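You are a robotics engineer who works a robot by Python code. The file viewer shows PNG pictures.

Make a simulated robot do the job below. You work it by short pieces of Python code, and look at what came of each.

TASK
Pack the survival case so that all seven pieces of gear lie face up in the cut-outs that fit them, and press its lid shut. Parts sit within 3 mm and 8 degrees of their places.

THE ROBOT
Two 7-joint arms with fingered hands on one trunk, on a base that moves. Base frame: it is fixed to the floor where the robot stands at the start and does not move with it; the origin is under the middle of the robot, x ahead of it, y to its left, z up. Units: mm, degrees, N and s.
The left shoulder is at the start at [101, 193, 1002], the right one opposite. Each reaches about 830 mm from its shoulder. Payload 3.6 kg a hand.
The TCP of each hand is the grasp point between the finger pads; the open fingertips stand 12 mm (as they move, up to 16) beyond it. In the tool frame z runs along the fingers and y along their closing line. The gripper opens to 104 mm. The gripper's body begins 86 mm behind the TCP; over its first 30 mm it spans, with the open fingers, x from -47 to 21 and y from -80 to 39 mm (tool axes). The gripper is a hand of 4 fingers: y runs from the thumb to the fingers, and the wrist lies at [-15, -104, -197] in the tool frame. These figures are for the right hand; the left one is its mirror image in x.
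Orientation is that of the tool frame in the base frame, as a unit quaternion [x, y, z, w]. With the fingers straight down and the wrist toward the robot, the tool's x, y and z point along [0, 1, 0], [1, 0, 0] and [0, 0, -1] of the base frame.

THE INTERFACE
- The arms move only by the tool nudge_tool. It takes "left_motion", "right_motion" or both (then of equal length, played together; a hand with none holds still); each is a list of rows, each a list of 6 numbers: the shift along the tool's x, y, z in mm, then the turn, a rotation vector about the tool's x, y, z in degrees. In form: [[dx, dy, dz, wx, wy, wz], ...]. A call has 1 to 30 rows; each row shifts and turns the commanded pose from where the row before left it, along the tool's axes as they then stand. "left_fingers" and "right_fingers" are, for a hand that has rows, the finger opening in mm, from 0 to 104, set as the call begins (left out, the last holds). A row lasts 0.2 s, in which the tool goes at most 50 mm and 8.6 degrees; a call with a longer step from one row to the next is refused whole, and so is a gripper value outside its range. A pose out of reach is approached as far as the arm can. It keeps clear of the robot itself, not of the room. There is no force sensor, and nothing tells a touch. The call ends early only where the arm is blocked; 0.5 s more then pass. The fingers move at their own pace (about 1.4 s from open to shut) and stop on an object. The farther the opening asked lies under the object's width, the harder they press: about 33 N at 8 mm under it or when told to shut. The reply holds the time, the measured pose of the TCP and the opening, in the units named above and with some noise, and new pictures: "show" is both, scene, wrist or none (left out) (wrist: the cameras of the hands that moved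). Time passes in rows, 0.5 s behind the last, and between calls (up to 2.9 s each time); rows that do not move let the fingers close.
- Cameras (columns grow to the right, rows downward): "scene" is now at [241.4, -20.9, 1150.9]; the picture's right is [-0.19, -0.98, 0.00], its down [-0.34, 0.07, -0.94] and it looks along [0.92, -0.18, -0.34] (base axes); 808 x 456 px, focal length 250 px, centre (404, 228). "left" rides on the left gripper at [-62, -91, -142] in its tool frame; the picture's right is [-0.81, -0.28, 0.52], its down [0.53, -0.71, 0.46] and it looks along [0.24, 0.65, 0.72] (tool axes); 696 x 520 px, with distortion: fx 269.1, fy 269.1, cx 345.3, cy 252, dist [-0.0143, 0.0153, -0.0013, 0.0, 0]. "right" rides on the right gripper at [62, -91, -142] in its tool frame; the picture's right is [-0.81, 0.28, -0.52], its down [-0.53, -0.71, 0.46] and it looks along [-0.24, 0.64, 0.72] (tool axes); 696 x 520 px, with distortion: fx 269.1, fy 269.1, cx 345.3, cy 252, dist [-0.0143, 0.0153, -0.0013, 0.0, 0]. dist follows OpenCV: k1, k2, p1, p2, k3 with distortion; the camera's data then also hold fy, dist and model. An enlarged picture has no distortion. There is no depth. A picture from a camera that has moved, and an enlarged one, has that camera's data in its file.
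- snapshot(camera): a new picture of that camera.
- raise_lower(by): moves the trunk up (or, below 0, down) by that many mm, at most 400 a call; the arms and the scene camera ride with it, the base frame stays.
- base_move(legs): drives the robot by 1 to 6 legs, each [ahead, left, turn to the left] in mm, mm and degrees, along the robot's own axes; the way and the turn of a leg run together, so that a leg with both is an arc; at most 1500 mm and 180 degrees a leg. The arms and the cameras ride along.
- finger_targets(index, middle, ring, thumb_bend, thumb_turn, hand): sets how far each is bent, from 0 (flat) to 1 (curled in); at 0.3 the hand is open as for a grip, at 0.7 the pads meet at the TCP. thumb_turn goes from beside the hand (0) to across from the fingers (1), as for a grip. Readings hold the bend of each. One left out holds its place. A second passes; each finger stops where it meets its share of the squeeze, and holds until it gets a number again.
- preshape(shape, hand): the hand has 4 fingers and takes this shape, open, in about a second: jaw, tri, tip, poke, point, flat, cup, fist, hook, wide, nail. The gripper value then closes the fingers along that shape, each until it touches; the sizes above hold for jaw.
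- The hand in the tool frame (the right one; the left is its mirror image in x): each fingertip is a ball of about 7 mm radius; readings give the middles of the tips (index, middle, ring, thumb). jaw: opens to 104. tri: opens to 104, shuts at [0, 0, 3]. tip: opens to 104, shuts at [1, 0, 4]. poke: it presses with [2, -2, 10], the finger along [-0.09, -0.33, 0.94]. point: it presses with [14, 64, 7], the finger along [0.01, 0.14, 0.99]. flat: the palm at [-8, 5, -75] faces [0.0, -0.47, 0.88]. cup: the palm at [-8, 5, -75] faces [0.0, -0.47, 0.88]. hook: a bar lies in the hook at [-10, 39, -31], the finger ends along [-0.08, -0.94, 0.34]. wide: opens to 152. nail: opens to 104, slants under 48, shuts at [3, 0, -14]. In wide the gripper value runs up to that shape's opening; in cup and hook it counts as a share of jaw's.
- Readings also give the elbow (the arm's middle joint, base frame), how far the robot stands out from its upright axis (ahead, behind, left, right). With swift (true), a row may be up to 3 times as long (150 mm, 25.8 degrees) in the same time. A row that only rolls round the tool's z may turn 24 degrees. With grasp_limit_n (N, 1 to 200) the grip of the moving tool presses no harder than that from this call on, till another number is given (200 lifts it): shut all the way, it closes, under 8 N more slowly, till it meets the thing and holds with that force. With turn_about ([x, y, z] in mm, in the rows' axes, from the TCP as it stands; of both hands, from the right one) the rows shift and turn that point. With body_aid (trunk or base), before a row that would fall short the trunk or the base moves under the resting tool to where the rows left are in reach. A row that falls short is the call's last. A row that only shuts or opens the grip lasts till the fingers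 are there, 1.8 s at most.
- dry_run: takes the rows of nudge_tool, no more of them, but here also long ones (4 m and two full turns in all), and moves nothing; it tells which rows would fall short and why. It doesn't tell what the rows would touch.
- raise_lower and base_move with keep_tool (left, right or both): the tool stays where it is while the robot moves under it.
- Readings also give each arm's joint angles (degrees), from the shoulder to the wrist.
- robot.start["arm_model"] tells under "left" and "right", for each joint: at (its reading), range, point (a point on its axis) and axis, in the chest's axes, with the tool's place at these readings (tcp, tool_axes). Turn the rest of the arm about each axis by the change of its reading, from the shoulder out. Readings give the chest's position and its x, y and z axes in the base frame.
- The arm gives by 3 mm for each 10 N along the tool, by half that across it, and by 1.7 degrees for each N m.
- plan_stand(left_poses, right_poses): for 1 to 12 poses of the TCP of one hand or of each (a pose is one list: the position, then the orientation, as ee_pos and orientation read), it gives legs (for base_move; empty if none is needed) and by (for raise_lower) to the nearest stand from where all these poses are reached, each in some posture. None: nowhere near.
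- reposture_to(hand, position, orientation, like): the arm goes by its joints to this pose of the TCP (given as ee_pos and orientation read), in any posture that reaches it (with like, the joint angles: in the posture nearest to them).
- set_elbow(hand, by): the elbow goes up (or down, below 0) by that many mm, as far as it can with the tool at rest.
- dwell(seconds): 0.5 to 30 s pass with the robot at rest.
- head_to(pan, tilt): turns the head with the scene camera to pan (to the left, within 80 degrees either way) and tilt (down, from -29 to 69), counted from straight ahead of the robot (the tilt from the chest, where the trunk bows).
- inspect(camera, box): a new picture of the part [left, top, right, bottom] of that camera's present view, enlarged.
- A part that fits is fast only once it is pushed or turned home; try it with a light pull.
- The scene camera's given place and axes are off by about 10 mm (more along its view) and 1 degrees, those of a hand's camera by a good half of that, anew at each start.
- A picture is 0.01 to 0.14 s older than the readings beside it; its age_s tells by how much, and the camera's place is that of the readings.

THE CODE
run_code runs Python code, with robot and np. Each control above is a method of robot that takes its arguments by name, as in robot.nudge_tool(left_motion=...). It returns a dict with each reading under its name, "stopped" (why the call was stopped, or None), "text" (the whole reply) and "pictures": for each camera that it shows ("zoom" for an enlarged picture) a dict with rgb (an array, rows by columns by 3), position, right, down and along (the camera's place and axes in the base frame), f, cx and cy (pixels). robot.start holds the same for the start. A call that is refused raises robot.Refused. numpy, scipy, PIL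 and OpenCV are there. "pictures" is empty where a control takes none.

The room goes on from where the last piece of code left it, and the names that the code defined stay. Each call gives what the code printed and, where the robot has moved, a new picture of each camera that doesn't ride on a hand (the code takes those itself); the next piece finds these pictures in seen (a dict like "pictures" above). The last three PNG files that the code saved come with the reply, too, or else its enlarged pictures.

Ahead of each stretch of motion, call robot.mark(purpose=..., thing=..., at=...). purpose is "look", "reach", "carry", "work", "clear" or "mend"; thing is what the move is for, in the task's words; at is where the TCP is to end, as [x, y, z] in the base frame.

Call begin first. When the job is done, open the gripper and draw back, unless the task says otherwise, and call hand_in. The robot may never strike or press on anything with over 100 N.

Request:
begin()

```text
The code runs in /workdir/runs/start0.
time_s: 0.0
left_ee_pos: [417.4, -48.9, 1078.8]
left_orientation: [0.707, 0.707, 0.001, 0.0]
left_opening: 103.8
left_shape: jaw
left_bend: [0.3, 0.3, 0.3, 0.3, 0.97]
left_fingertips: [[-5.8, 58.8, 2.6], [10.9, 59.6, 3.7], [27.9, 60.7, -0.3], [0.0, -59.3, 2.5]]
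left_joint angles: [157.0, 11.1, -64.4, 104.4, 88.1, -115.2, 91.0]
left_elbow: [368.3, 226.0, 1162.0]
right_ee_pos: [343.3, -365.2, 1110.0]
right_orientation: [0.707, 0.707, 0.0, 0.0]
right_opening: 103.8
right_shape: jaw
right_bend: [0.3, 0.3, 0.3, 0.3, 0.97]
right_fingertips: [[6.1, 58.5, 3.6], [-11.4, 59.2, 4.0], [-28.3, 59.0, 0.1], [0.0, -59.2, 1.9]]
right_joint angles: [46.4, 99.3, 53.7, 111.9, 107.8, -109.5, 31.3]
right_elbow: [107.5, -493.3, 1079.3]
trunk travel left (down, up): [-229.0, 307.0]
robot x, y, heading: [-3.1, -0.6, -0.1]
stands out: [493.0, 294.0, 289.0, 564.0]
chest position: [84.9, -0.0, 1013.4]
chest axes: [[0.7897, 0.0, -0.6135], [0.0, 1.0, 0.0], [0.6135, 0.0, 0.7897]]
head pan, tilt: [-11.2, 20.1]
at 0 s; pictures: scene
```

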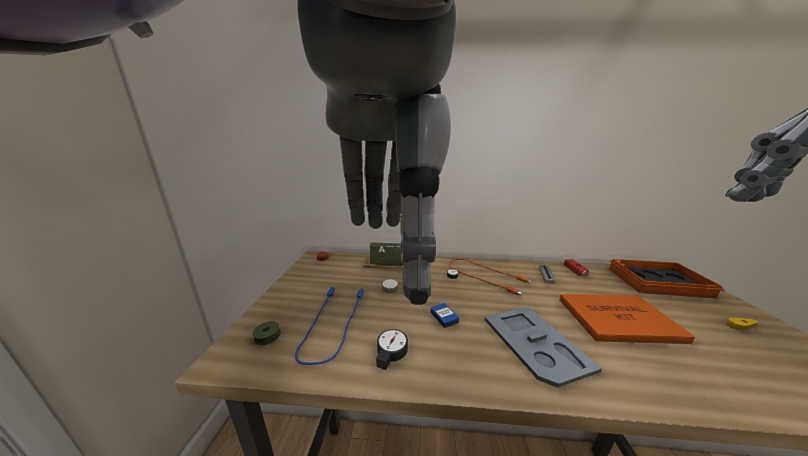

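```python
import json, os
print(robot.start.keys())
print(robot.start['arm_model'])
print({k:v for k,v in robot.start['pictures']['scene'].items() if k!='rgb'})
print([m for m in dir(robot) if not m.startswith('_')])
from PIL import Image
for i,b in enumerate([[220,230,420,380],[420,240,620,400],[560,240,780,360]]):
    r=robot.inspect(camera='scene',box=b)
    p=r['pictures']['zoom']
    print(p['rgb'].shape,{k:v for k,v in p.items() if k!='rgb'})
```

```text
dict_keys(['stopped', 'text', 'time_s', 'left_ee_pos', 'left_orientation', 'left_opening', 'left_shape', 'left_bend', 'left_fingertips', 'left_joint angles', 'left_elbow', 'right_ee_pos', 'right_orientation', 'right_opening', 'right_shape', 'right_bend', 'right_fingertips', 'right_joint angles', 'right_elbow', 'trunk travel left (down, up)', 'robot x, y, heading', 'stands out', 'chest position', 'chest axes', 'head pan, tilt', 'pictures', 'arm_model'])
{'left': {'at': [156.98, 11.15, -64.36, 104.4, 88.11, -115.17, 91.05], 'range': [[-66.0, 170.0], [-23.0, 147.0], [-147.0, 147.0], [2.0, 144.0], [-164.0, 164.0], [-115.0, 115.0], [-172.0, 172.0]], 'point': [[20.0, 124.6, 0.0], [20.0, 192.6, 0.0], [55.9, 210.7, 84.5], [130.1, 227.1, 291.4], [100.3, 142.8, 328.0], [19.0, -34.4, 346.5], [72.1, -34.4, 332.2]], 'axis': [[0.0, -1.0, 0.0], [-0.9204, 0.0, 0.391], [-0.3837, -0.1933, -0.903], [0.8625, -0.4245, -0.2755], [0.4151, 0.9048, -0.0948], [-0.2609, 0.0186, -0.9652], [-0.9654, 0.0002, 0.2609]], 'slides': [False, False, False, False, False, False, False], 'tcp': [222.5, -49.4, 255.0], 'tool_axes': [[0.0003, 1.0, 0.0002], [0.7893, -0.0004, 0.614], [0.614, 0.0, -0.7893]]}, 'right': {'at': [46.43, 99.27, 53.66, 111.95, 107.76, -109.51, 31.27], 'range': [[-66.0, 170.0], [-23.0, 147.0], [-147.0, 147.0], [2.0, 144.0], [-164.0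, 164.0], [-115.0, 115.0], [-172.0, 172.0]], 'point': [[20.0, -124.6, 0.0], [20.0, -192.6, 0.0], [9.1, -285.0, 10.4], [-21.3, -496.8, 63.1], [-36.6, -476.9, 156.5], [-58.5, -381.1, 325.9], [-5.4, -381.1, 311.5]], 'axis': [[0.0, -1.0, 0.0], [-0.6893, 0.0, -0.7245], [-0.1167, -0.9869, 0.111], [-0.9789, 0.0955, -0.1805], [-0.1117, 0.4892, 0.865], [0.1358, -0.8547, 0.501], [0.9652, 0.0002, -0.2614]], 'slides': [False, False, False, False, False, False, False], 'tcp': [145.0, -366.1, 234.2], 'tool_axes': [[-0.0001, 1.0, 0.0001], [0.7897, 0.0, 0.6135], [0.6135, 0.0002, -0.7897]]}}
{'position': array([ 241.4,  -20.9, 1150.9]), 'right': array([-0.1943, -0.9809,  0.    ]), 'down': array([-0.3364,  0.0666, -0.9394]), 'along': array([ 0.9215, -0.1826, -0.3429]), 'f': 250.0, 'cx': 404.0, 'cy': 228.0, 'age_s': 0.039}
['Refused', 'start']
(456, 808, 3) {'position': array([ 241.4,  -20.9, 1150.9]), 'right': array([-0.1943, -0.9809,  0.    ]), 'down': array([-0.3364,  0.0666, -0.9394]), 'along': array([ 0.9215, -0.1826, -0.3429]), 'f': 760.1, 'cx': 659.4, 'cy': -6.1, 'age_s': 0.039}
(456, 808, 3) {'position': array([ 241.4,  -20.9, 1150.9]), 'right': array([-0.1943, -0.9809,  0.    ]), 'down': array([-0.3364,  0.0666, -0.9394]), 'along': array([ 0.9215, -0.1826, -0.3429]), 'f': 712.6, 'cx': 73.4, 'cy': -34.2, 'age_s': 0.039}
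(456, 808, 3) {'position': array([ 241.4,  -20.9, 1150.9]), 'right': array([-0.1943, -0.9809,  0.    ]), 'down': array([-0.3364,  0.0666, -0.9394]), 'along': array([ 0.9215, -0.1826, -0.3429]), 'f': 918.3, 'cx': -572.9, 'cy': -36.4, 'age_s': 0.039}
at 0 s; pictures: 002_zoom.png, 003_zoom.png, 004_zoom.png
```

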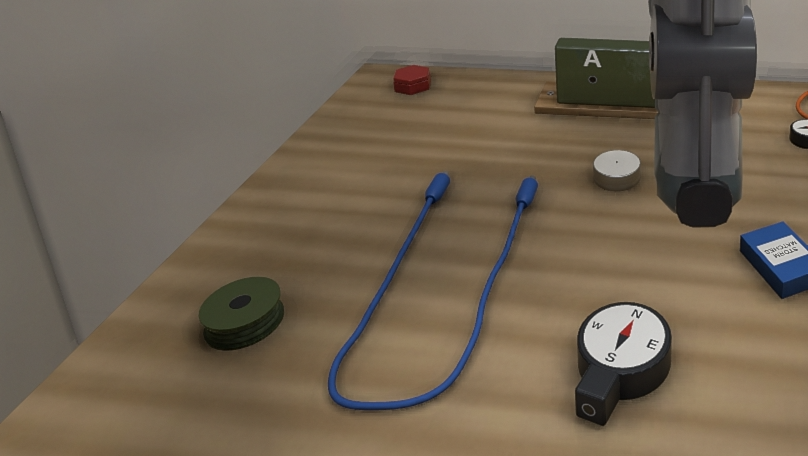

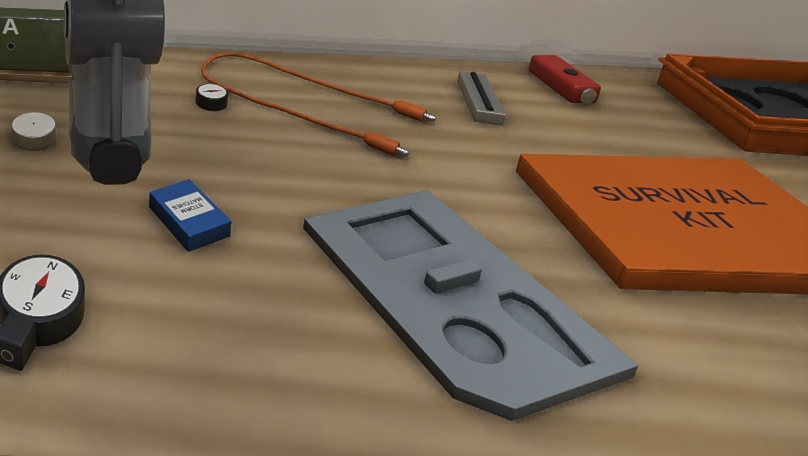

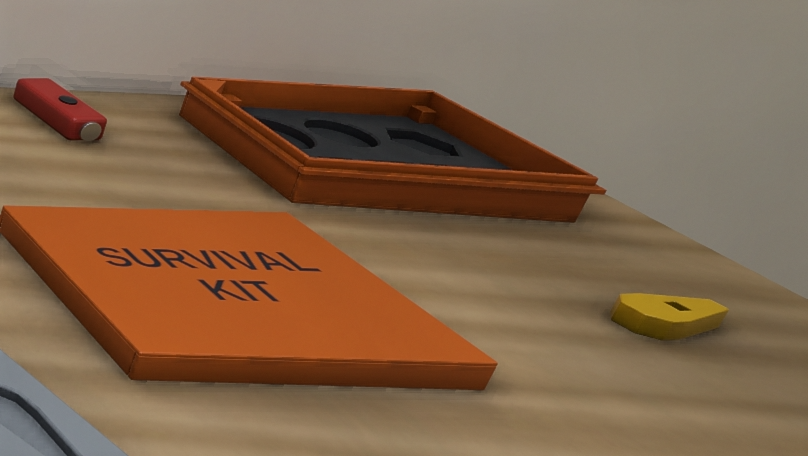

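```python
r=robot.snapshot(camera='left'); pl=r['pictures']['left']
print({k:v for k,v in pl.items() if k!='rgb'})
r=robot.snapshot(camera='right'); pr=r['pictures']['right']
print({k:v for k,v in pr.items() if k!='rgb'})
print(r.keys())
print(os.getcwd(), os.listdir('.'))
Image.fromarray(pl['rgb']).save('L0.png');Image.fromarray(pr['rgb']).save('R0.png')
```

```text
{'position': array([ 325.5, -111.9, 1220.7]), 'right': array([-0.2764, -0.8094, -0.5182]), 'down': array([-0.7125,  0.5344, -0.4547]), 'along': array([ 0.6449,  0.2436, -0.7244]), 'f': 269.1, 'cx': 345.3, 'cy': 252.0, 'fy': 269.1, 'dist': array([-0.0143,  0.0153, -0.0013,  0.    ,  0.    ]), 'model': 'radial', 'age_s': 0.034}
{'position': array([ 253.7, -304.1, 1251.1]), 'right': array([ 0.276 , -0.8099,  0.5177]), 'down': array([-0.7133, -0.5336, -0.4544]), 'along': array([ 0.6443, -0.2439, -0.7249]), 'f': 269.1, 'cx': 345.3, 'cy': 252.0, 'fy': 269.1, 'dist': array([-0.0143,  0.0153, -0.0013,  0.    ,  0.    ]), 'model': 'radial', 'age_s': 0.048}
dict_keys(['stopped', 'text', 'taken', 'pictures'])
/workdir/runs/start0 ['now.json', '.link', '.new', '.mark', '.shown', 'printed.txt', 'pics']
at 0 s; pictures: L0.png, R0.png
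```

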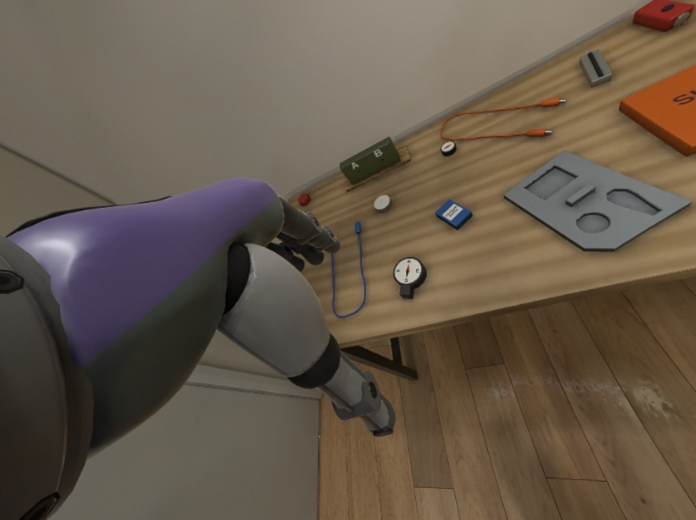

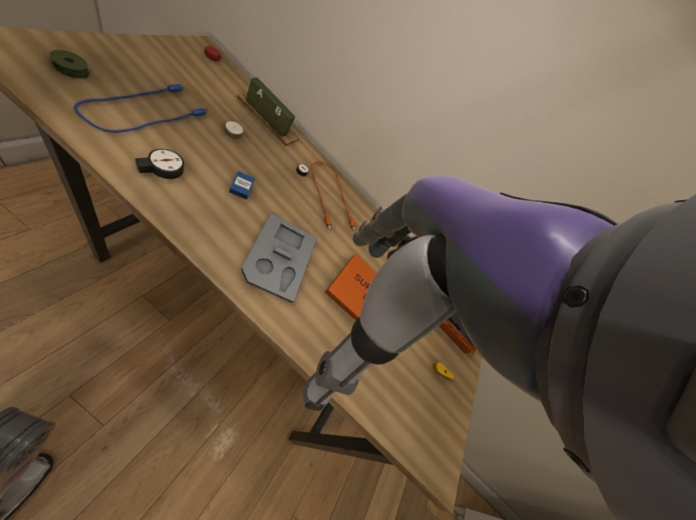

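```python
import cv2
from scipy.spatial.transform import Rotation as Rot
from scipy.optimize import least_squares
np.set_printoptions(precision=1,suppress=True,linewidth=150)
def camR(p): return np.array([p['right'],p['down'],p['along']],float)
def ray(p,u,v):
    fy=p.get('fy',p['f'])
    if 'dist' in p and p['dist'] is not None:
        K=np.array([[p['f'],0,p['cx']],[0,fy,p['cy']],[0,0,1.]])
        x,y=cv2.undistortPoints(np.array([[[u,v]]],float),K,np.array(p['dist'],float))[0,0]
    else: x,y=(u-p['cx'])/p['f'],(v-p['cy'])/fy
    d=camR(p).T@np.array([x,y,1.]); return d/np.linalg.norm(d)
def onz(p,u,v,z):
    d=ray(p,u,v); o=np.array(p['position'],float); return o+d*(z-o[2])/d[2]
def proj(p,P):
    P=np.atleast_2d(np.array(P,float)); c=(P-np.array(p['position'],float))@camR(p).T
    x=c[:,0]/c[:,2]; y=c[:,1]/c[:,2]
    if 'dist' in p and p['dist'] is not None:
        k1,k2,p1,p2,k3=p['dist']; r2=x*x+y*y; g=1+k1*r2+k2*r2*r2+k3*r2**3
        x,y=x*g+2*p1*x*y+p2*(r2+2*x*x), y*g+p1*(r2+2*y*y)+2*p2*x*y
    return np.c_[x*p['f']+p['cx'],y*p.get('fy',p['f'])+p['cy']]
def tri(obs):
    A=np.zeros((3,3));b=np.zeros(3)
    for p,u,v in obs:
        d=ray(p,u,v);M=np.eye(3)-np.outer(d,d);A+=M;b+=M@np.array(p['position'],float)
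    P=np.linalg.solve(A,b)
    return P,[float(np.linalg.norm(np.cross(P-np.array(p['position'],float),ray(p,u,v)))) for p,u,v in obs]
S0=robot.start['pictures']['scene'];L0=pl;R0=pr
pts={'compass':[(392.5,340.5),(409,270),(166.5,160.5)],'matches':[(445,313),(454,212),(243,183)],'candle':[(390,284),(382,202),(234,127)],'hex':[(322.5,255),(304,199),(212,50)],'btn':[(452.5,272),(448,147),(303,168)],'trayc':[(485.5,318),(503,193),(272,213)]}
for k,v in pts.items():
    print(k,*tri([(S0,*v[0]),(L0,*v[1]),(R0,*v[2])]))
def zoom(cam,box,name=None):
    p=robot.inspect(camera=cam,box=[int(x) for x in box])['pictures']['zoom']
    if name: Image.fromarray(p['rgb']).save(name+'.png')
    return p
z1=zoom('left',[490,130,696,270],'z1'); z2=zoom('right',[200,140,400,320],'z2'); z3=zoom('left',[520,0,696,130],'z3')
```

```text
compass [586.8 -71.1 807.3] [3.7177696858412705, 9.341595063852187, 7.115069673573395]
matches [ 644.8 -191.2  803.8] [3.3228458215951076, 9.526096514414538, 7.790099058716807]
candle [775.8 -93.1 801.6] [3.911782403838061, 9.940329457581058, 7.069771473051718]
hex [974.6  88.9 800.4] [6.703947207456204, 12.950510456177073, 8.321493078219193]
btn [ 797.8 -268.3  803.9] [4.401371382020886, 10.028662947753263, 6.897375471563268]
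trayc [ 626.4 -272.5  795.8] [1.833510568897871, 7.275107000869886, 7.661097986124181]
at 0 s; pictures: z1.png, z2.png, z3.png
```

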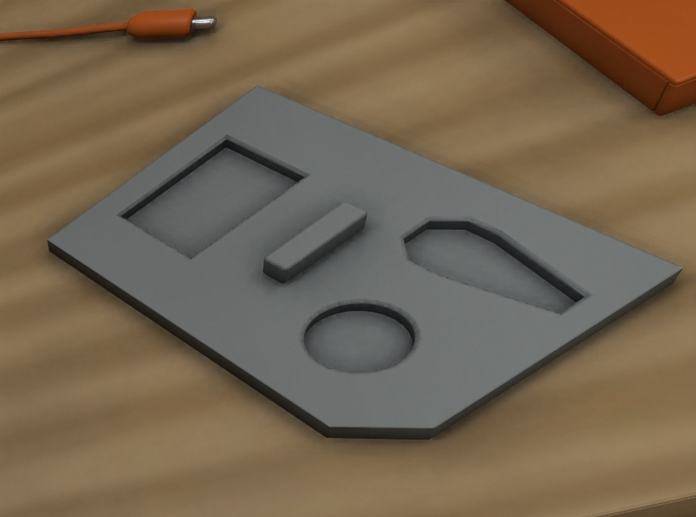

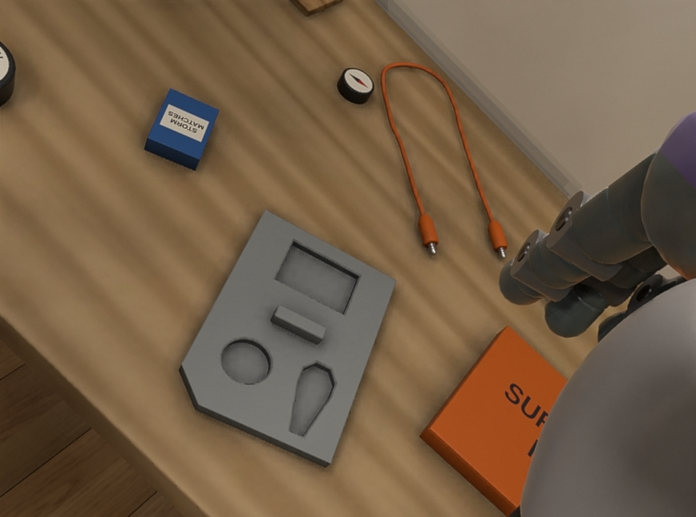

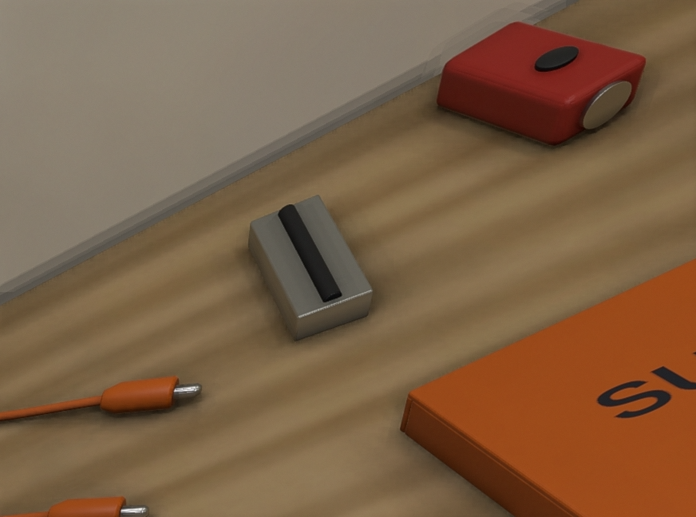

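```python
def ortho(p,z,x0,x1,y0,y1,s=1.0,grid=50,name=None):
    xs=np.arange(x1,x0,-1/s); ys=np.arange(y1,y0,-1/s)
    Y,X=np.meshgrid(ys,xs)
    P=np.c_[X.ravel(),Y.ravel(),np.full(X.size,z)]
    uv=proj(p,P).astype(np.float32)
    bad=((P-p['position'])@p['along'])<10
    uv[bad]=-10
    im=cv2.remap(p['rgb'],uv[:,0].reshape(X.shape),uv[:,1].reshape(X.shape),cv2.INTER_CUBIC)
    im=np.ascontiguousarray(im)
    if grid:
        ov=im.copy()
        for x in np.arange(np.ceil(x0/grid)*grid,x1,grid):
            r=int(round((x1-x)*s)); cv2.line(ov,(0,r),(im.shape[1],r),(0,255,255),1); cv2.putText(im,str(int(x)),(2,r-2),0,0.4,(255,255,0),1);cv2.putText(ov,str(int(x)),(2,r-2),0,0.4,(255,255,0),1)
        for y in np.arange(np.ceil(y0/grid)*grid,y1,grid):
            c=int(round((y1-y)*s)); cv2.line(ov,(c,0),(c,im.shape[0]),(0,255,255),1); cv2.putText(im,str(int(y)),(c+2,12),0,0.4,(255,255,0),1);cv2.putText(ov,str(int(y)),(c+2,12),0,0.4,(255,255,0),1)
        im=cv2.addWeighted(im,0.7,ov,0.3,0)
    if name: Image.fromarray(im).save(name+'.png')
    return im
ortho(S0,795,400,1100,-1100,250,1.0,100,'o1'); ortho(R0,795,400,1100,-1100,250,1.0,100,'o2');
zc=zoom('scene',[600,250,735,305],'zc')
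```

```text
at 0 s; pictures: o1.png, o2.png, zc.png
```

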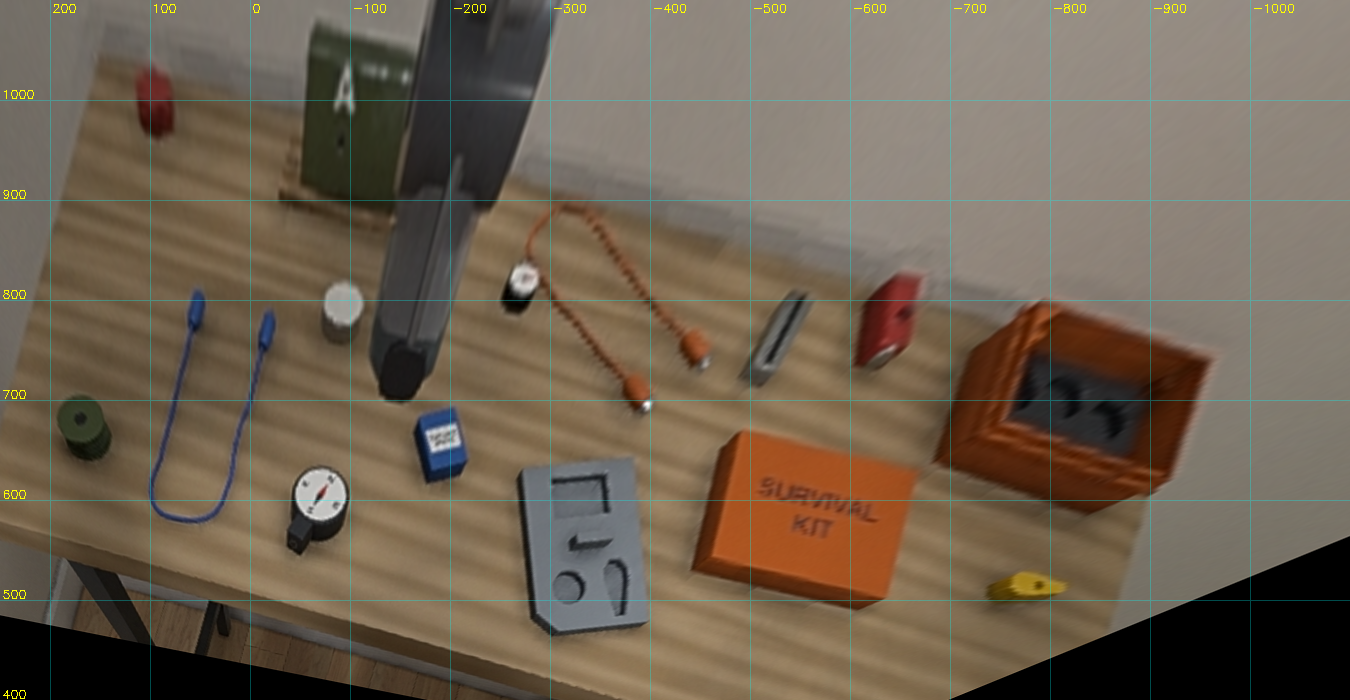

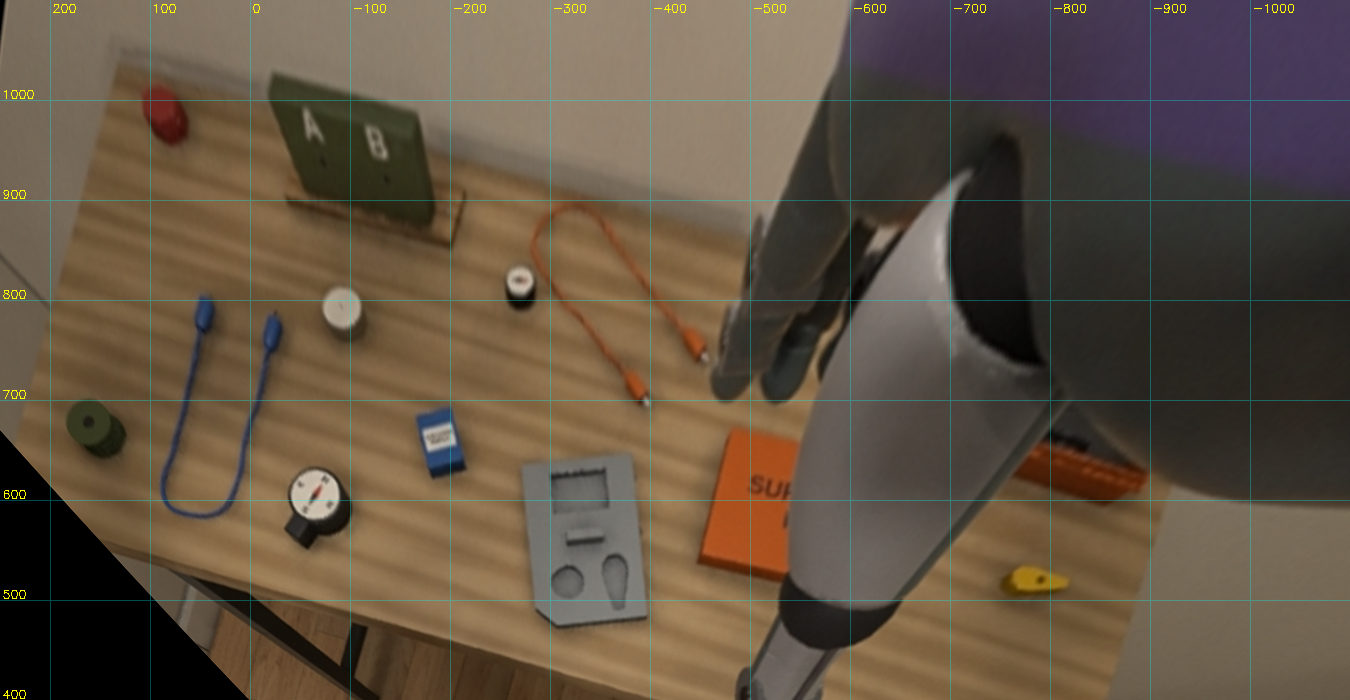

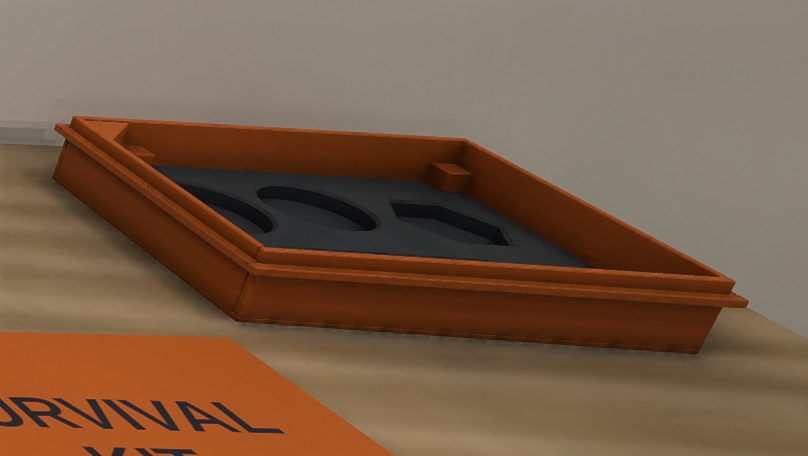

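```python
AM=robot.start['arm_model']
st=dict(robot.start)
def fk_chest(hand,q,full=False):
    m=AM[hand]; R=np.eye(3); t=np.zeros(3); P=[]
    for i in range(7):
        a=np.array(m['axis'][i]);a=a/np.linalg.norm(a); p=np.array(m['point'][i])
        P.append(R@p+t)
        Ri=Rot.from_rotvec(a*np.radians(q[i]-m['at'][i])).as_matrix()
        t=R@(p-Ri@p)+t; R=R@Ri
    tcp=R@np.array(m['tcp'])+t; A=R@np.array(m['tool_axes']).T
    return (tcp,A,P) if full else (tcp,A)
def chest(s): return np.array(s['chest position']),np.array(s['chest axes']).T
for h in ['left','right']:
    c,C=chest(st); p,A,P=fk_chest(h,st[h+'_joint angles'],True)
    print(h,C@p+c,np.round(C@A,2).tolist(),[ (C@x+c) for x in P])
def Rdown(yaw): # yaw: heading of tool y in the base frame
    a=np.radians(yaw); y=np.array([np.cos(a),np.sin(a),0]); z=np.array([0,0,-1.]); return np.c_[np.cross(y,z),y,z]
def quat(R): return Rot.from_matrix(R).as_quat().tolist()
def pose(p,R): return [float(x) for x in p]+quat(R)
for nm,lp,rp in [('hex',[pose([980,88,805],Rdown(-13))],None),('case R',None,[pose([660,-780,805],Rdown(-13))]),('case L',[pose([660,-780,805],Rdown(-40))],None),('hex+spool',[pose([665,160,805],Rdown(-13))],[pose([980,88,805],Rdown(10))]),('compass',None,[pose([590,-70,805],Rdown(-13))])]:
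    kw={}
    if lp: kw['left_poses']=lp
    if rp: kw['right_poses']=rp
    print(nm,robot.plan_stand(**kw)['text'])
```

```text
left [ 417.   -49.5 1078.1] [[0.0, 1.0, 0.0], [1.0, -0.0, 0.0], [0.0, 0.0, -1.0]] [array([ 100.7,  124.6, 1001.1]), array([ 100.7,  192.6, 1001.1]), array([ 180.9,  210.6, 1045.9]), array([ 366.4,  226.8, 1163.8]), array([ 365.3,  142.5, 1210.9]), array([ 312.3,  -34.8, 1275.2]), array([ 345.5,  -34.7, 1231.3])]
right [ 343.1 -366.  1109.6] [[0.0, 1.0, 0.0], [1.0, -0.0, 0.0], [0.0, 0.0, -1.0]] [array([ 100.7, -124.6, 1001.1]), array([ 100.7, -192.6, 1001.1]), array([  98.5, -285. , 1016.1]), array([ 106.8, -496.8, 1076.5]), array([ 152. , -476.9, 1159.6]), array([ 238.6, -381.2, 1306.9]), array([ 271.7, -381.1, 1262.9])]
hex legs: [[300.0, -75.0, 0.0]]
by: 0.0
case R legs: [[150.0, -225.0, 0.0]]
by: 0.0
case L legs: [[225.0, -450.0, 0.0], [0.0, 0.0, -15.0]]
by: 0.0
hex+spool legs: [[300.0, 225.0, 0.0]]
by: 0.0
compass legs: []
by: 0.0
at 0 s; pictures: scene
```

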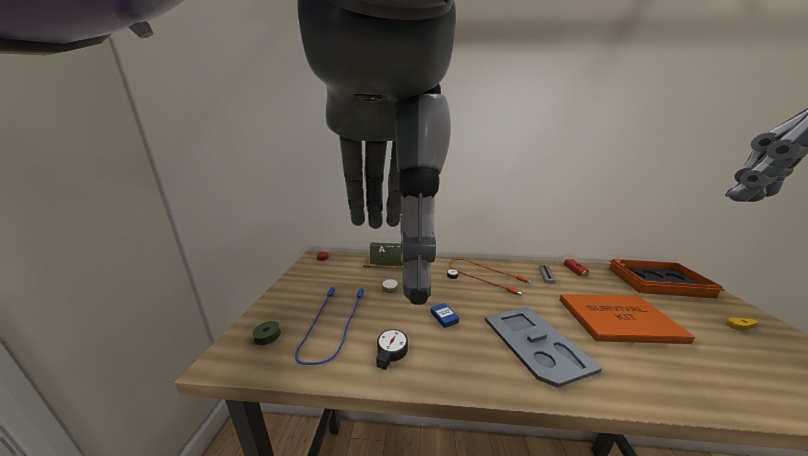

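```python
a=zoom('scene',[255,236,390,312]); b=zoom('scene',[340,265,475,341]); c=zoom('scene',[510,245,645,321]); d=zoom('scene',[673,290,808,366])
Image.fromarray(np.vstack([np.hstack([a['rgb'],b['rgb']]),np.hstack([c['rgb'],d['rgb']])])).save('m1.png')
e=zoom('right',[0,20,260,215],'m2'); f=zoom('right',[0,200,430,520],'m3')
```

```text
at 0 s; pictures: m1.png, m2.png, m3.png
```

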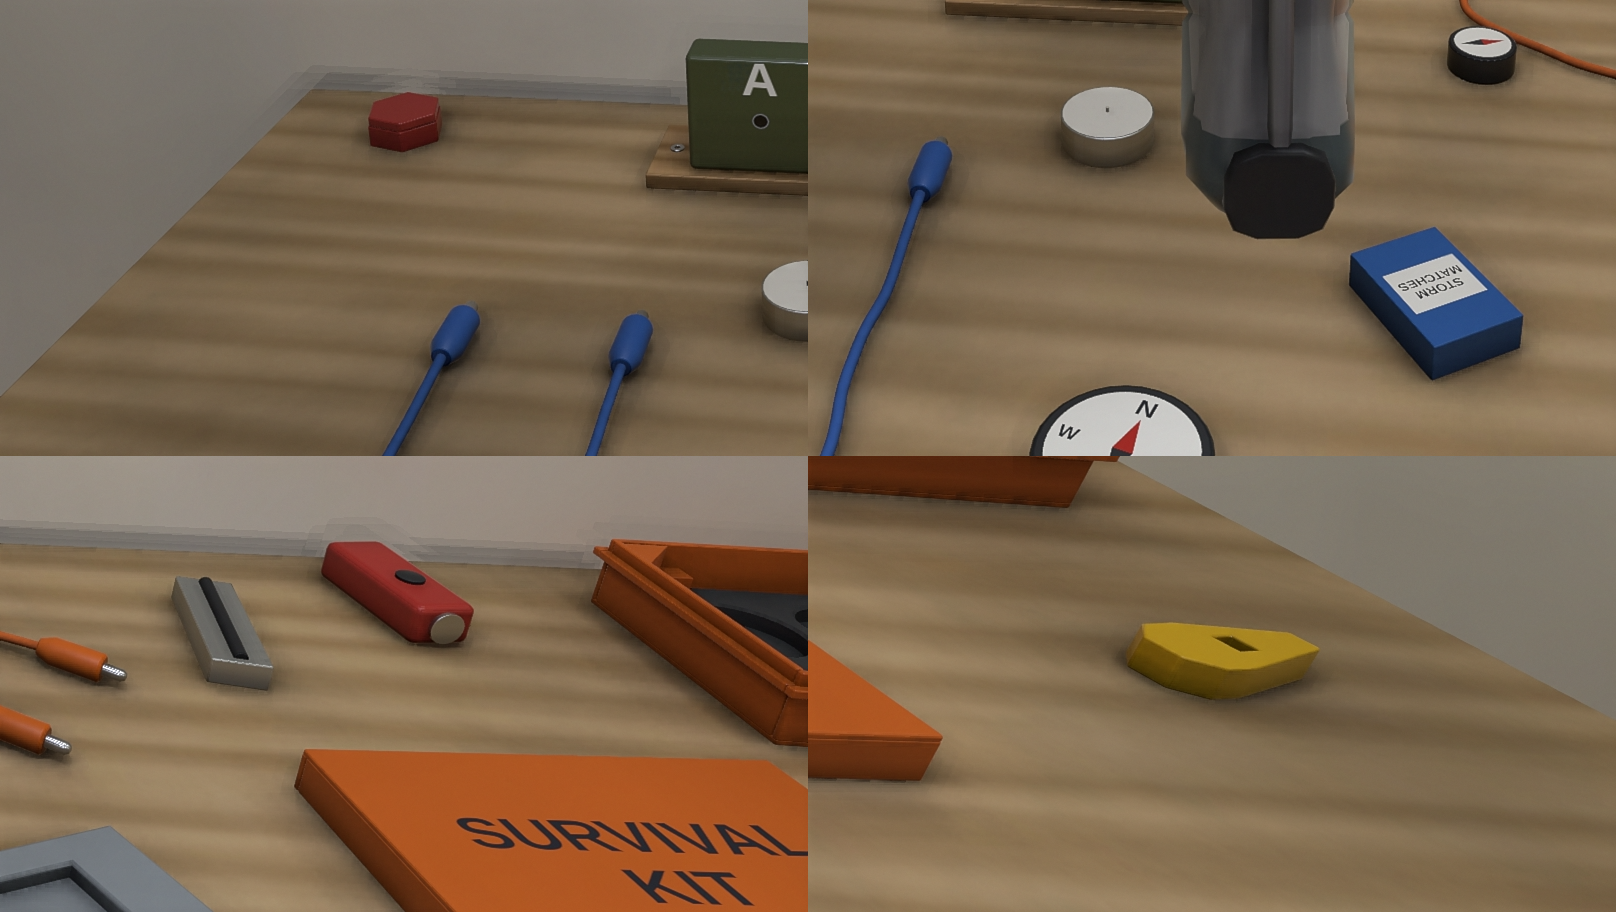

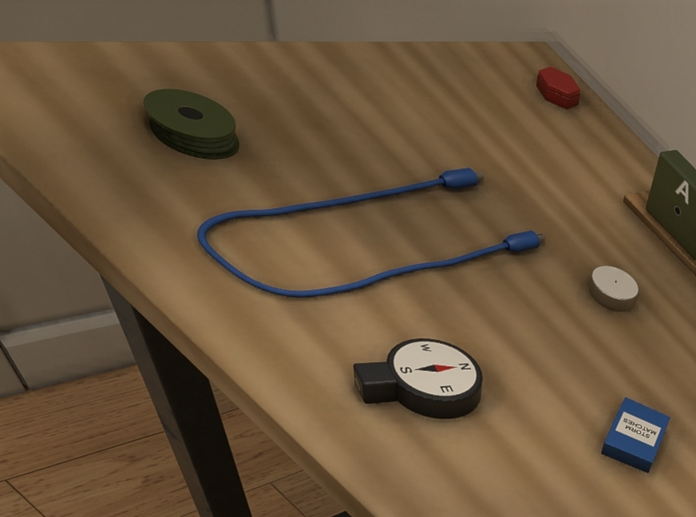

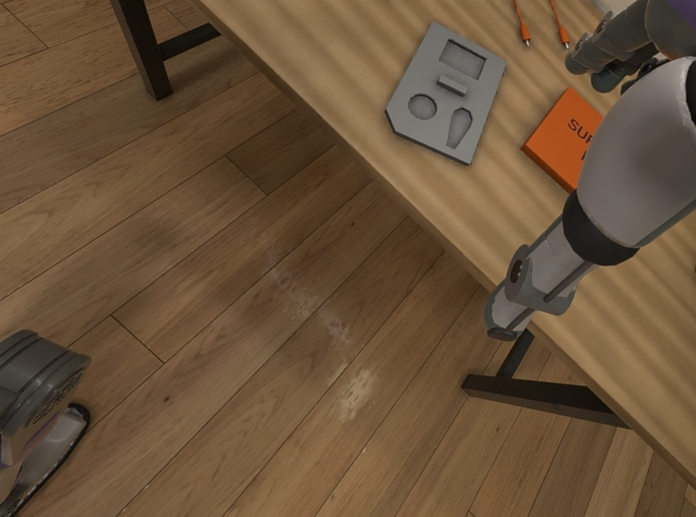

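```python
ZT=790
for nm,uv in dict(bNL=(235,320),bNR=(697,353),bFL=(53,178)).items(): print(nm,onz(zc,*uv,ZT))
for z in (815,820,825):
    print(z,[onz(zc,*uv,z) for uv in [(262,247),(735,280),(465,139),(75,117)]])
for z in (798,800,802,805):
    print('foam',z,[onz(zc,*uv,z) for uv in [(160,166),(425,182),(475,200),(590,266)]])
ortho(zc,802,600,760,-880,-700,5,20,'o1')
ortho(a,805,940,1020,50,130,5,20,'o2')
g=zoom('scene',[220,300,355,376])
i1=ortho(g,805,620,700,120,200,5,20);i2=ortho(b,805,740,820,-130,-50,5,20);i3=ortho(b,805,760,840,-305,-225,5,20)
h=zoom('scene',[330,310,465,386]); i4=ortho(h,805,540,620,-110,-30,5,20)
Image.fromarray(np.hstack([i1,i2,i3,i4])).save('o3.png')
```

```text
bNL [ 642.1 -690.4  790. ]
bNR [ 588.4 -846.6  790. ]
bFL [ 754.2 -728.4  790. ]
815 [array([ 654. , -709.8,  815. ]), array([ 597.6, -869. ,  815. ]), array([ 711.6, -906.5,  815. ]), array([ 766.4, -746.8,  815. ])]
820 [array([ 647.8, -699.6,  820. ]), array([ 592.3, -856.4,  820. ]), array([ 704.6, -893.3,  820. ]), array([ 758.6, -736. ,  820. ])]
825 [array([ 641.7, -689.3,  825. ]), array([ 587. , -843.7,  825. ]), array([ 697.6, -880.1,  825. ]), array([ 750.8, -725.2,  825. ])]
foam 798 [array([ 742.5, -774.2,  798. ]), array([ 705.6, -881.2,  798. ]), array([ 688.1, -884.3,  798. ]), array([ 635.6, -865.8,  798. ])]
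foam 800 [array([ 739.7, -770. ,  800. ]), array([ 703. , -876.3,  800. ]), array([ 685.6, -879.4,  800. ]), array([ 633.4, -861. ,  800. ])]
foam 802 [array([ 736.8, -765.7,  802. ]), array([ 700.4, -871.5,  802. ]), array([ 683. , -874.5,  802. ]), array([ 631.1, -856.2,  802. ])]
foam 805 [array([ 732.6, -759.3,  805. ]), array([ 696.4, -864.1,  805. ]), array([ 679.2, -867.1,  805. ]), array([ 627.8, -849. ,  805. ])]
at 0 s; pictures: o1.png, o2.png, o3.png
```

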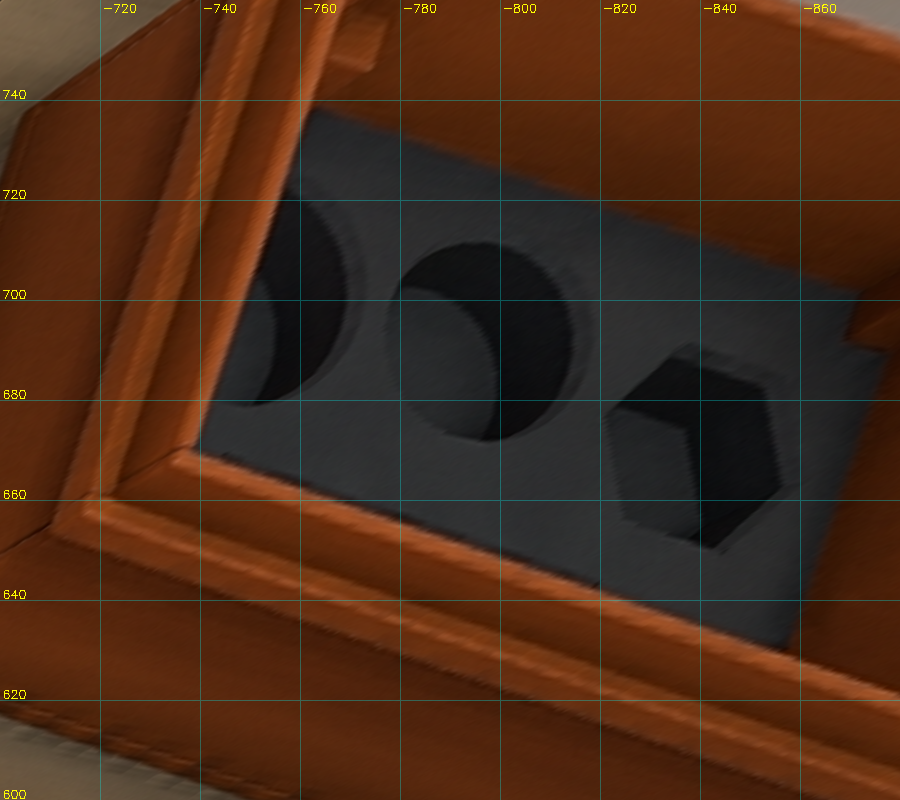

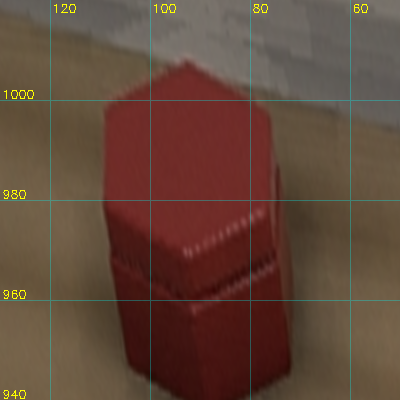

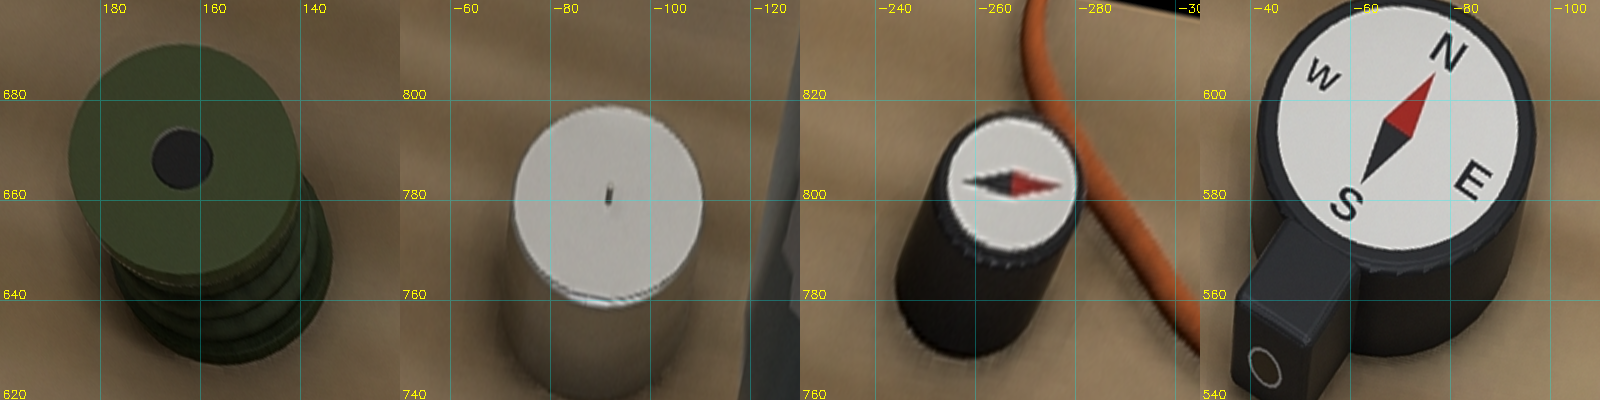

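```python
w1=zoom('scene',[0,290,294,456],'w1'); w2=zoom('scene',[290,380,425,456],'w2'); w3=zoom('right',[380,330,620,520],'w3')
```

```text
at 0 s; pictures: w1.png, w2.png, w3.png
```

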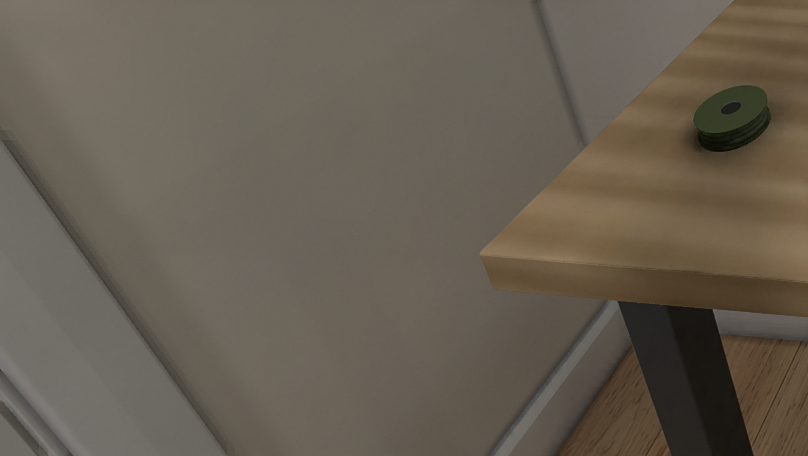

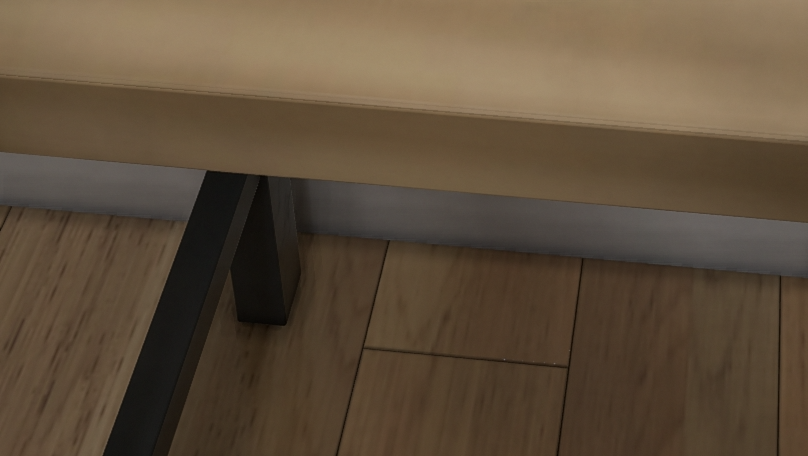

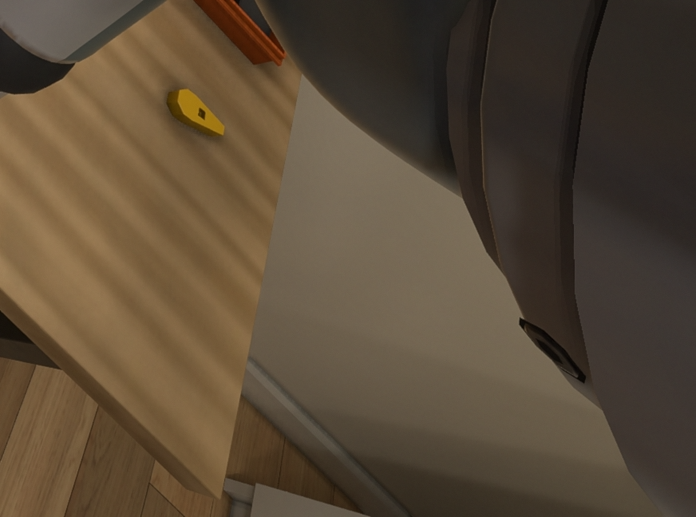

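```python
TA=np.radians(-13.5); U=np.array([np.cos(TA),np.sin(TA),0]); V=np.array([-np.sin(TA),np.cos(TA),0])
def uv(P): return np.array([P@U,P@V,P[2]])
print('left wall',uv(onz(w1,560,452,0)),uv(onz(w1,630,350,0)))
print('back wall',uv(onz(w2,10,207,0)),uv(onz(w2,780,274,0)),uv(onz(w3,246,398,0)),uv(onz(w3,355,508,0)))
print('leg',uv(onz(w2,238,320,0)),uv(onz(w2,286,324,0)), uv(onz(f,160,100,0)), uv(onz(f,465,392,0)))
print('table',uv(onz(w1,481,254,790)),uv(onz(a,312,89,790)),uv(onz(w3,222,495,790)),uv(onz(w3,300,80,790)),uv(onz(w2,800,143,790)))
print('white thing',[uv(onz(w3,253,484,z)) for z in (0,400,800)])
print('knee',[onz(f,85,370,z) for z in (300,400,500)], 'foot',onz(f,88,410,0))
```

```text
left wall [814.3 831.1   0. ] [950.3 827.4   0. ]
back wall [973.5 561.4   0. ] [950.7  -4.8   0. ] [  896.1 -1620.7     0. ] [  877.  -1937.9     0. ]
leg [906.4 369.6   0. ] [905.3 335.8   0. ] [574.5 324.1   0. ] [ 520.8 -699.     0. ]
table [509.5 405.  790. ] [990.9 392.7 790. ] [ 470.  -737.8  790. ] [ 810.7 -758.3  790. ] [491.8  17.8 790. ]
white thing [array([  781.5, -1666.4,     0. ]), array([  633.2, -1209.2,   400. ]), array([ 484.9, -752.1,  800. ])]
knee [array([ 179.9, -137.3,  300. ]), array([ 187.6, -154.8,  400. ]), array([ 195.4, -172.4,  500. ])] foot [ 109.7 -132.1    0. ]
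at 0 s; pictures: none, as the robot has not moved
```

```python
import time
TA=np.radians(-15.5); U=np.array([np.cos(TA),np.sin(TA),0]); V=np.array([-np.sin(TA),np.cos(TA),0])
for i in range(3):
    p=robot.snapshot(camera='left')['pictures']['left']; print(p['position'],np.round(p['along']*1000,1))
ROI={'spool':([668,163,805],35),'hex':([988,93,805],35),'compass':([594,-69,807],45),'candle':([779,-91,805],30),'matches':([650,-189,804],45),'btn':([803,-267,805],25),'tray':([560,-333,797],105),'lid':([575,-550,803],120),'steel':([755,-520,802],50),'torch':([770,-635,805],50),'case':([670,-785,815],120),'whistle':([510,-770,802],45)}
SIZE={'scene':(808,456),'left':(696,520),'right':(696,520)}
VIEWS=[]; POSES=[]
def grab(cam,names=None,stand=0,tag=''):
    full=robot.snapshot(camera=cam)['pictures'][cam]
    pid=len(POSES); POSES.append(dict(cam=cam,full=full,stand=stand,tag=tag))
    W,H=SIZE[cam]; got=[]
    for k,(c,r) in ROI.items():
        if names is not None and k not in names: continue
        c=np.array(c,float)
        if (c-full['position'])@full['along']<40: continue
        ang=np.linspace(0,2*np.pi,16)
        P=np.vstack([c+np.c_[r*np.cos(ang),r*np.sin(ang),np.full(16,dz)] for dz in (-15,8)])
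        if ((P-full['position'])@full['along']).min()<20: continue
        q=proj(full,P); cc=proj(full,c)[0]
        if not(0<cc[0]<W and 0<cc[1]<H): continue
        lo=np.maximum(q.min(0),0); hi=np.minimum(q.max(0),[W,H]); m=(lo+hi)/2
        s=max((hi[0]-lo[0])/W,(hi[1]-lo[1])/H,1/6.); s=min(s,1)
        hw=np.array([W,H])*s/2; m=np.clip(m,hw,np.array([W,H])-hw)
        z=robot.inspect(camera=cam,box=[int(max(0,m[0]-hw[0])),int(max(0,m[1]-hw[1])),int(min(W,m[0]+hw[0])),int(min(H,m[1]+hw[1]))])['pictures']['zoom']
        VIEWS.append(dict(pid=pid,obj=k,p=z)); got.append((len(VIEWS)-1,k))
    return pid,got
t=time.time()
for cam in ['scene','left','right']: print(cam,grab(cam))
print(time.time()-t)
fl=zoom('left',[270,190,400,287],'f1'); fl2=zoom('left',[320,360,436,447],'f2')
print(POSES[1]['full']['position'],fl['position'],fl2['position'])
```

```text
[ 325.5 -111.9 1220.7] [ 644.9  243.6 -724.4]
[ 325.5 -111.9 1220.7] [ 644.9  243.6 -724.4]
[ 325.5 -111.9 1220.7] [ 644.9  243.6 -724.4]
scene (0, [(0, 'spool'), (1, 'hex'), (2, 'compass'), (3, 'candle'), (4, 'matches'), (5, 'btn'), (6, 'tray'), (7, 'lid'), (8, 'steel'), (9, 'torch'), (10, 'case'), (11, 'whistle')])
left (1, [(12, 'spool'), (13, 'hex'), (14, 'compass'), (15, 'candle'), (16, 'matches'), (17, 'btn'), (18, 'tray'), (19, 'steel'), (20, 'torch')])
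right (2, [(21, 'spool'), (22, 'hex'), (23, 'compass'), (24, 'candle'), (25, 'matches'), (26, 'btn'), (27, 'tray'), (28, 'lid'), (29, 'steel'), (30, 'torch'), (31, 'case'), (32, 'whistle')])
17.042477130889893
[ 325.5 -111.9 1220.7] [ 325.5 -111.9 1220.7] [ 325.5 -111.9 1220.7]
at 0 s; pictures: f1.png, f2.png
```

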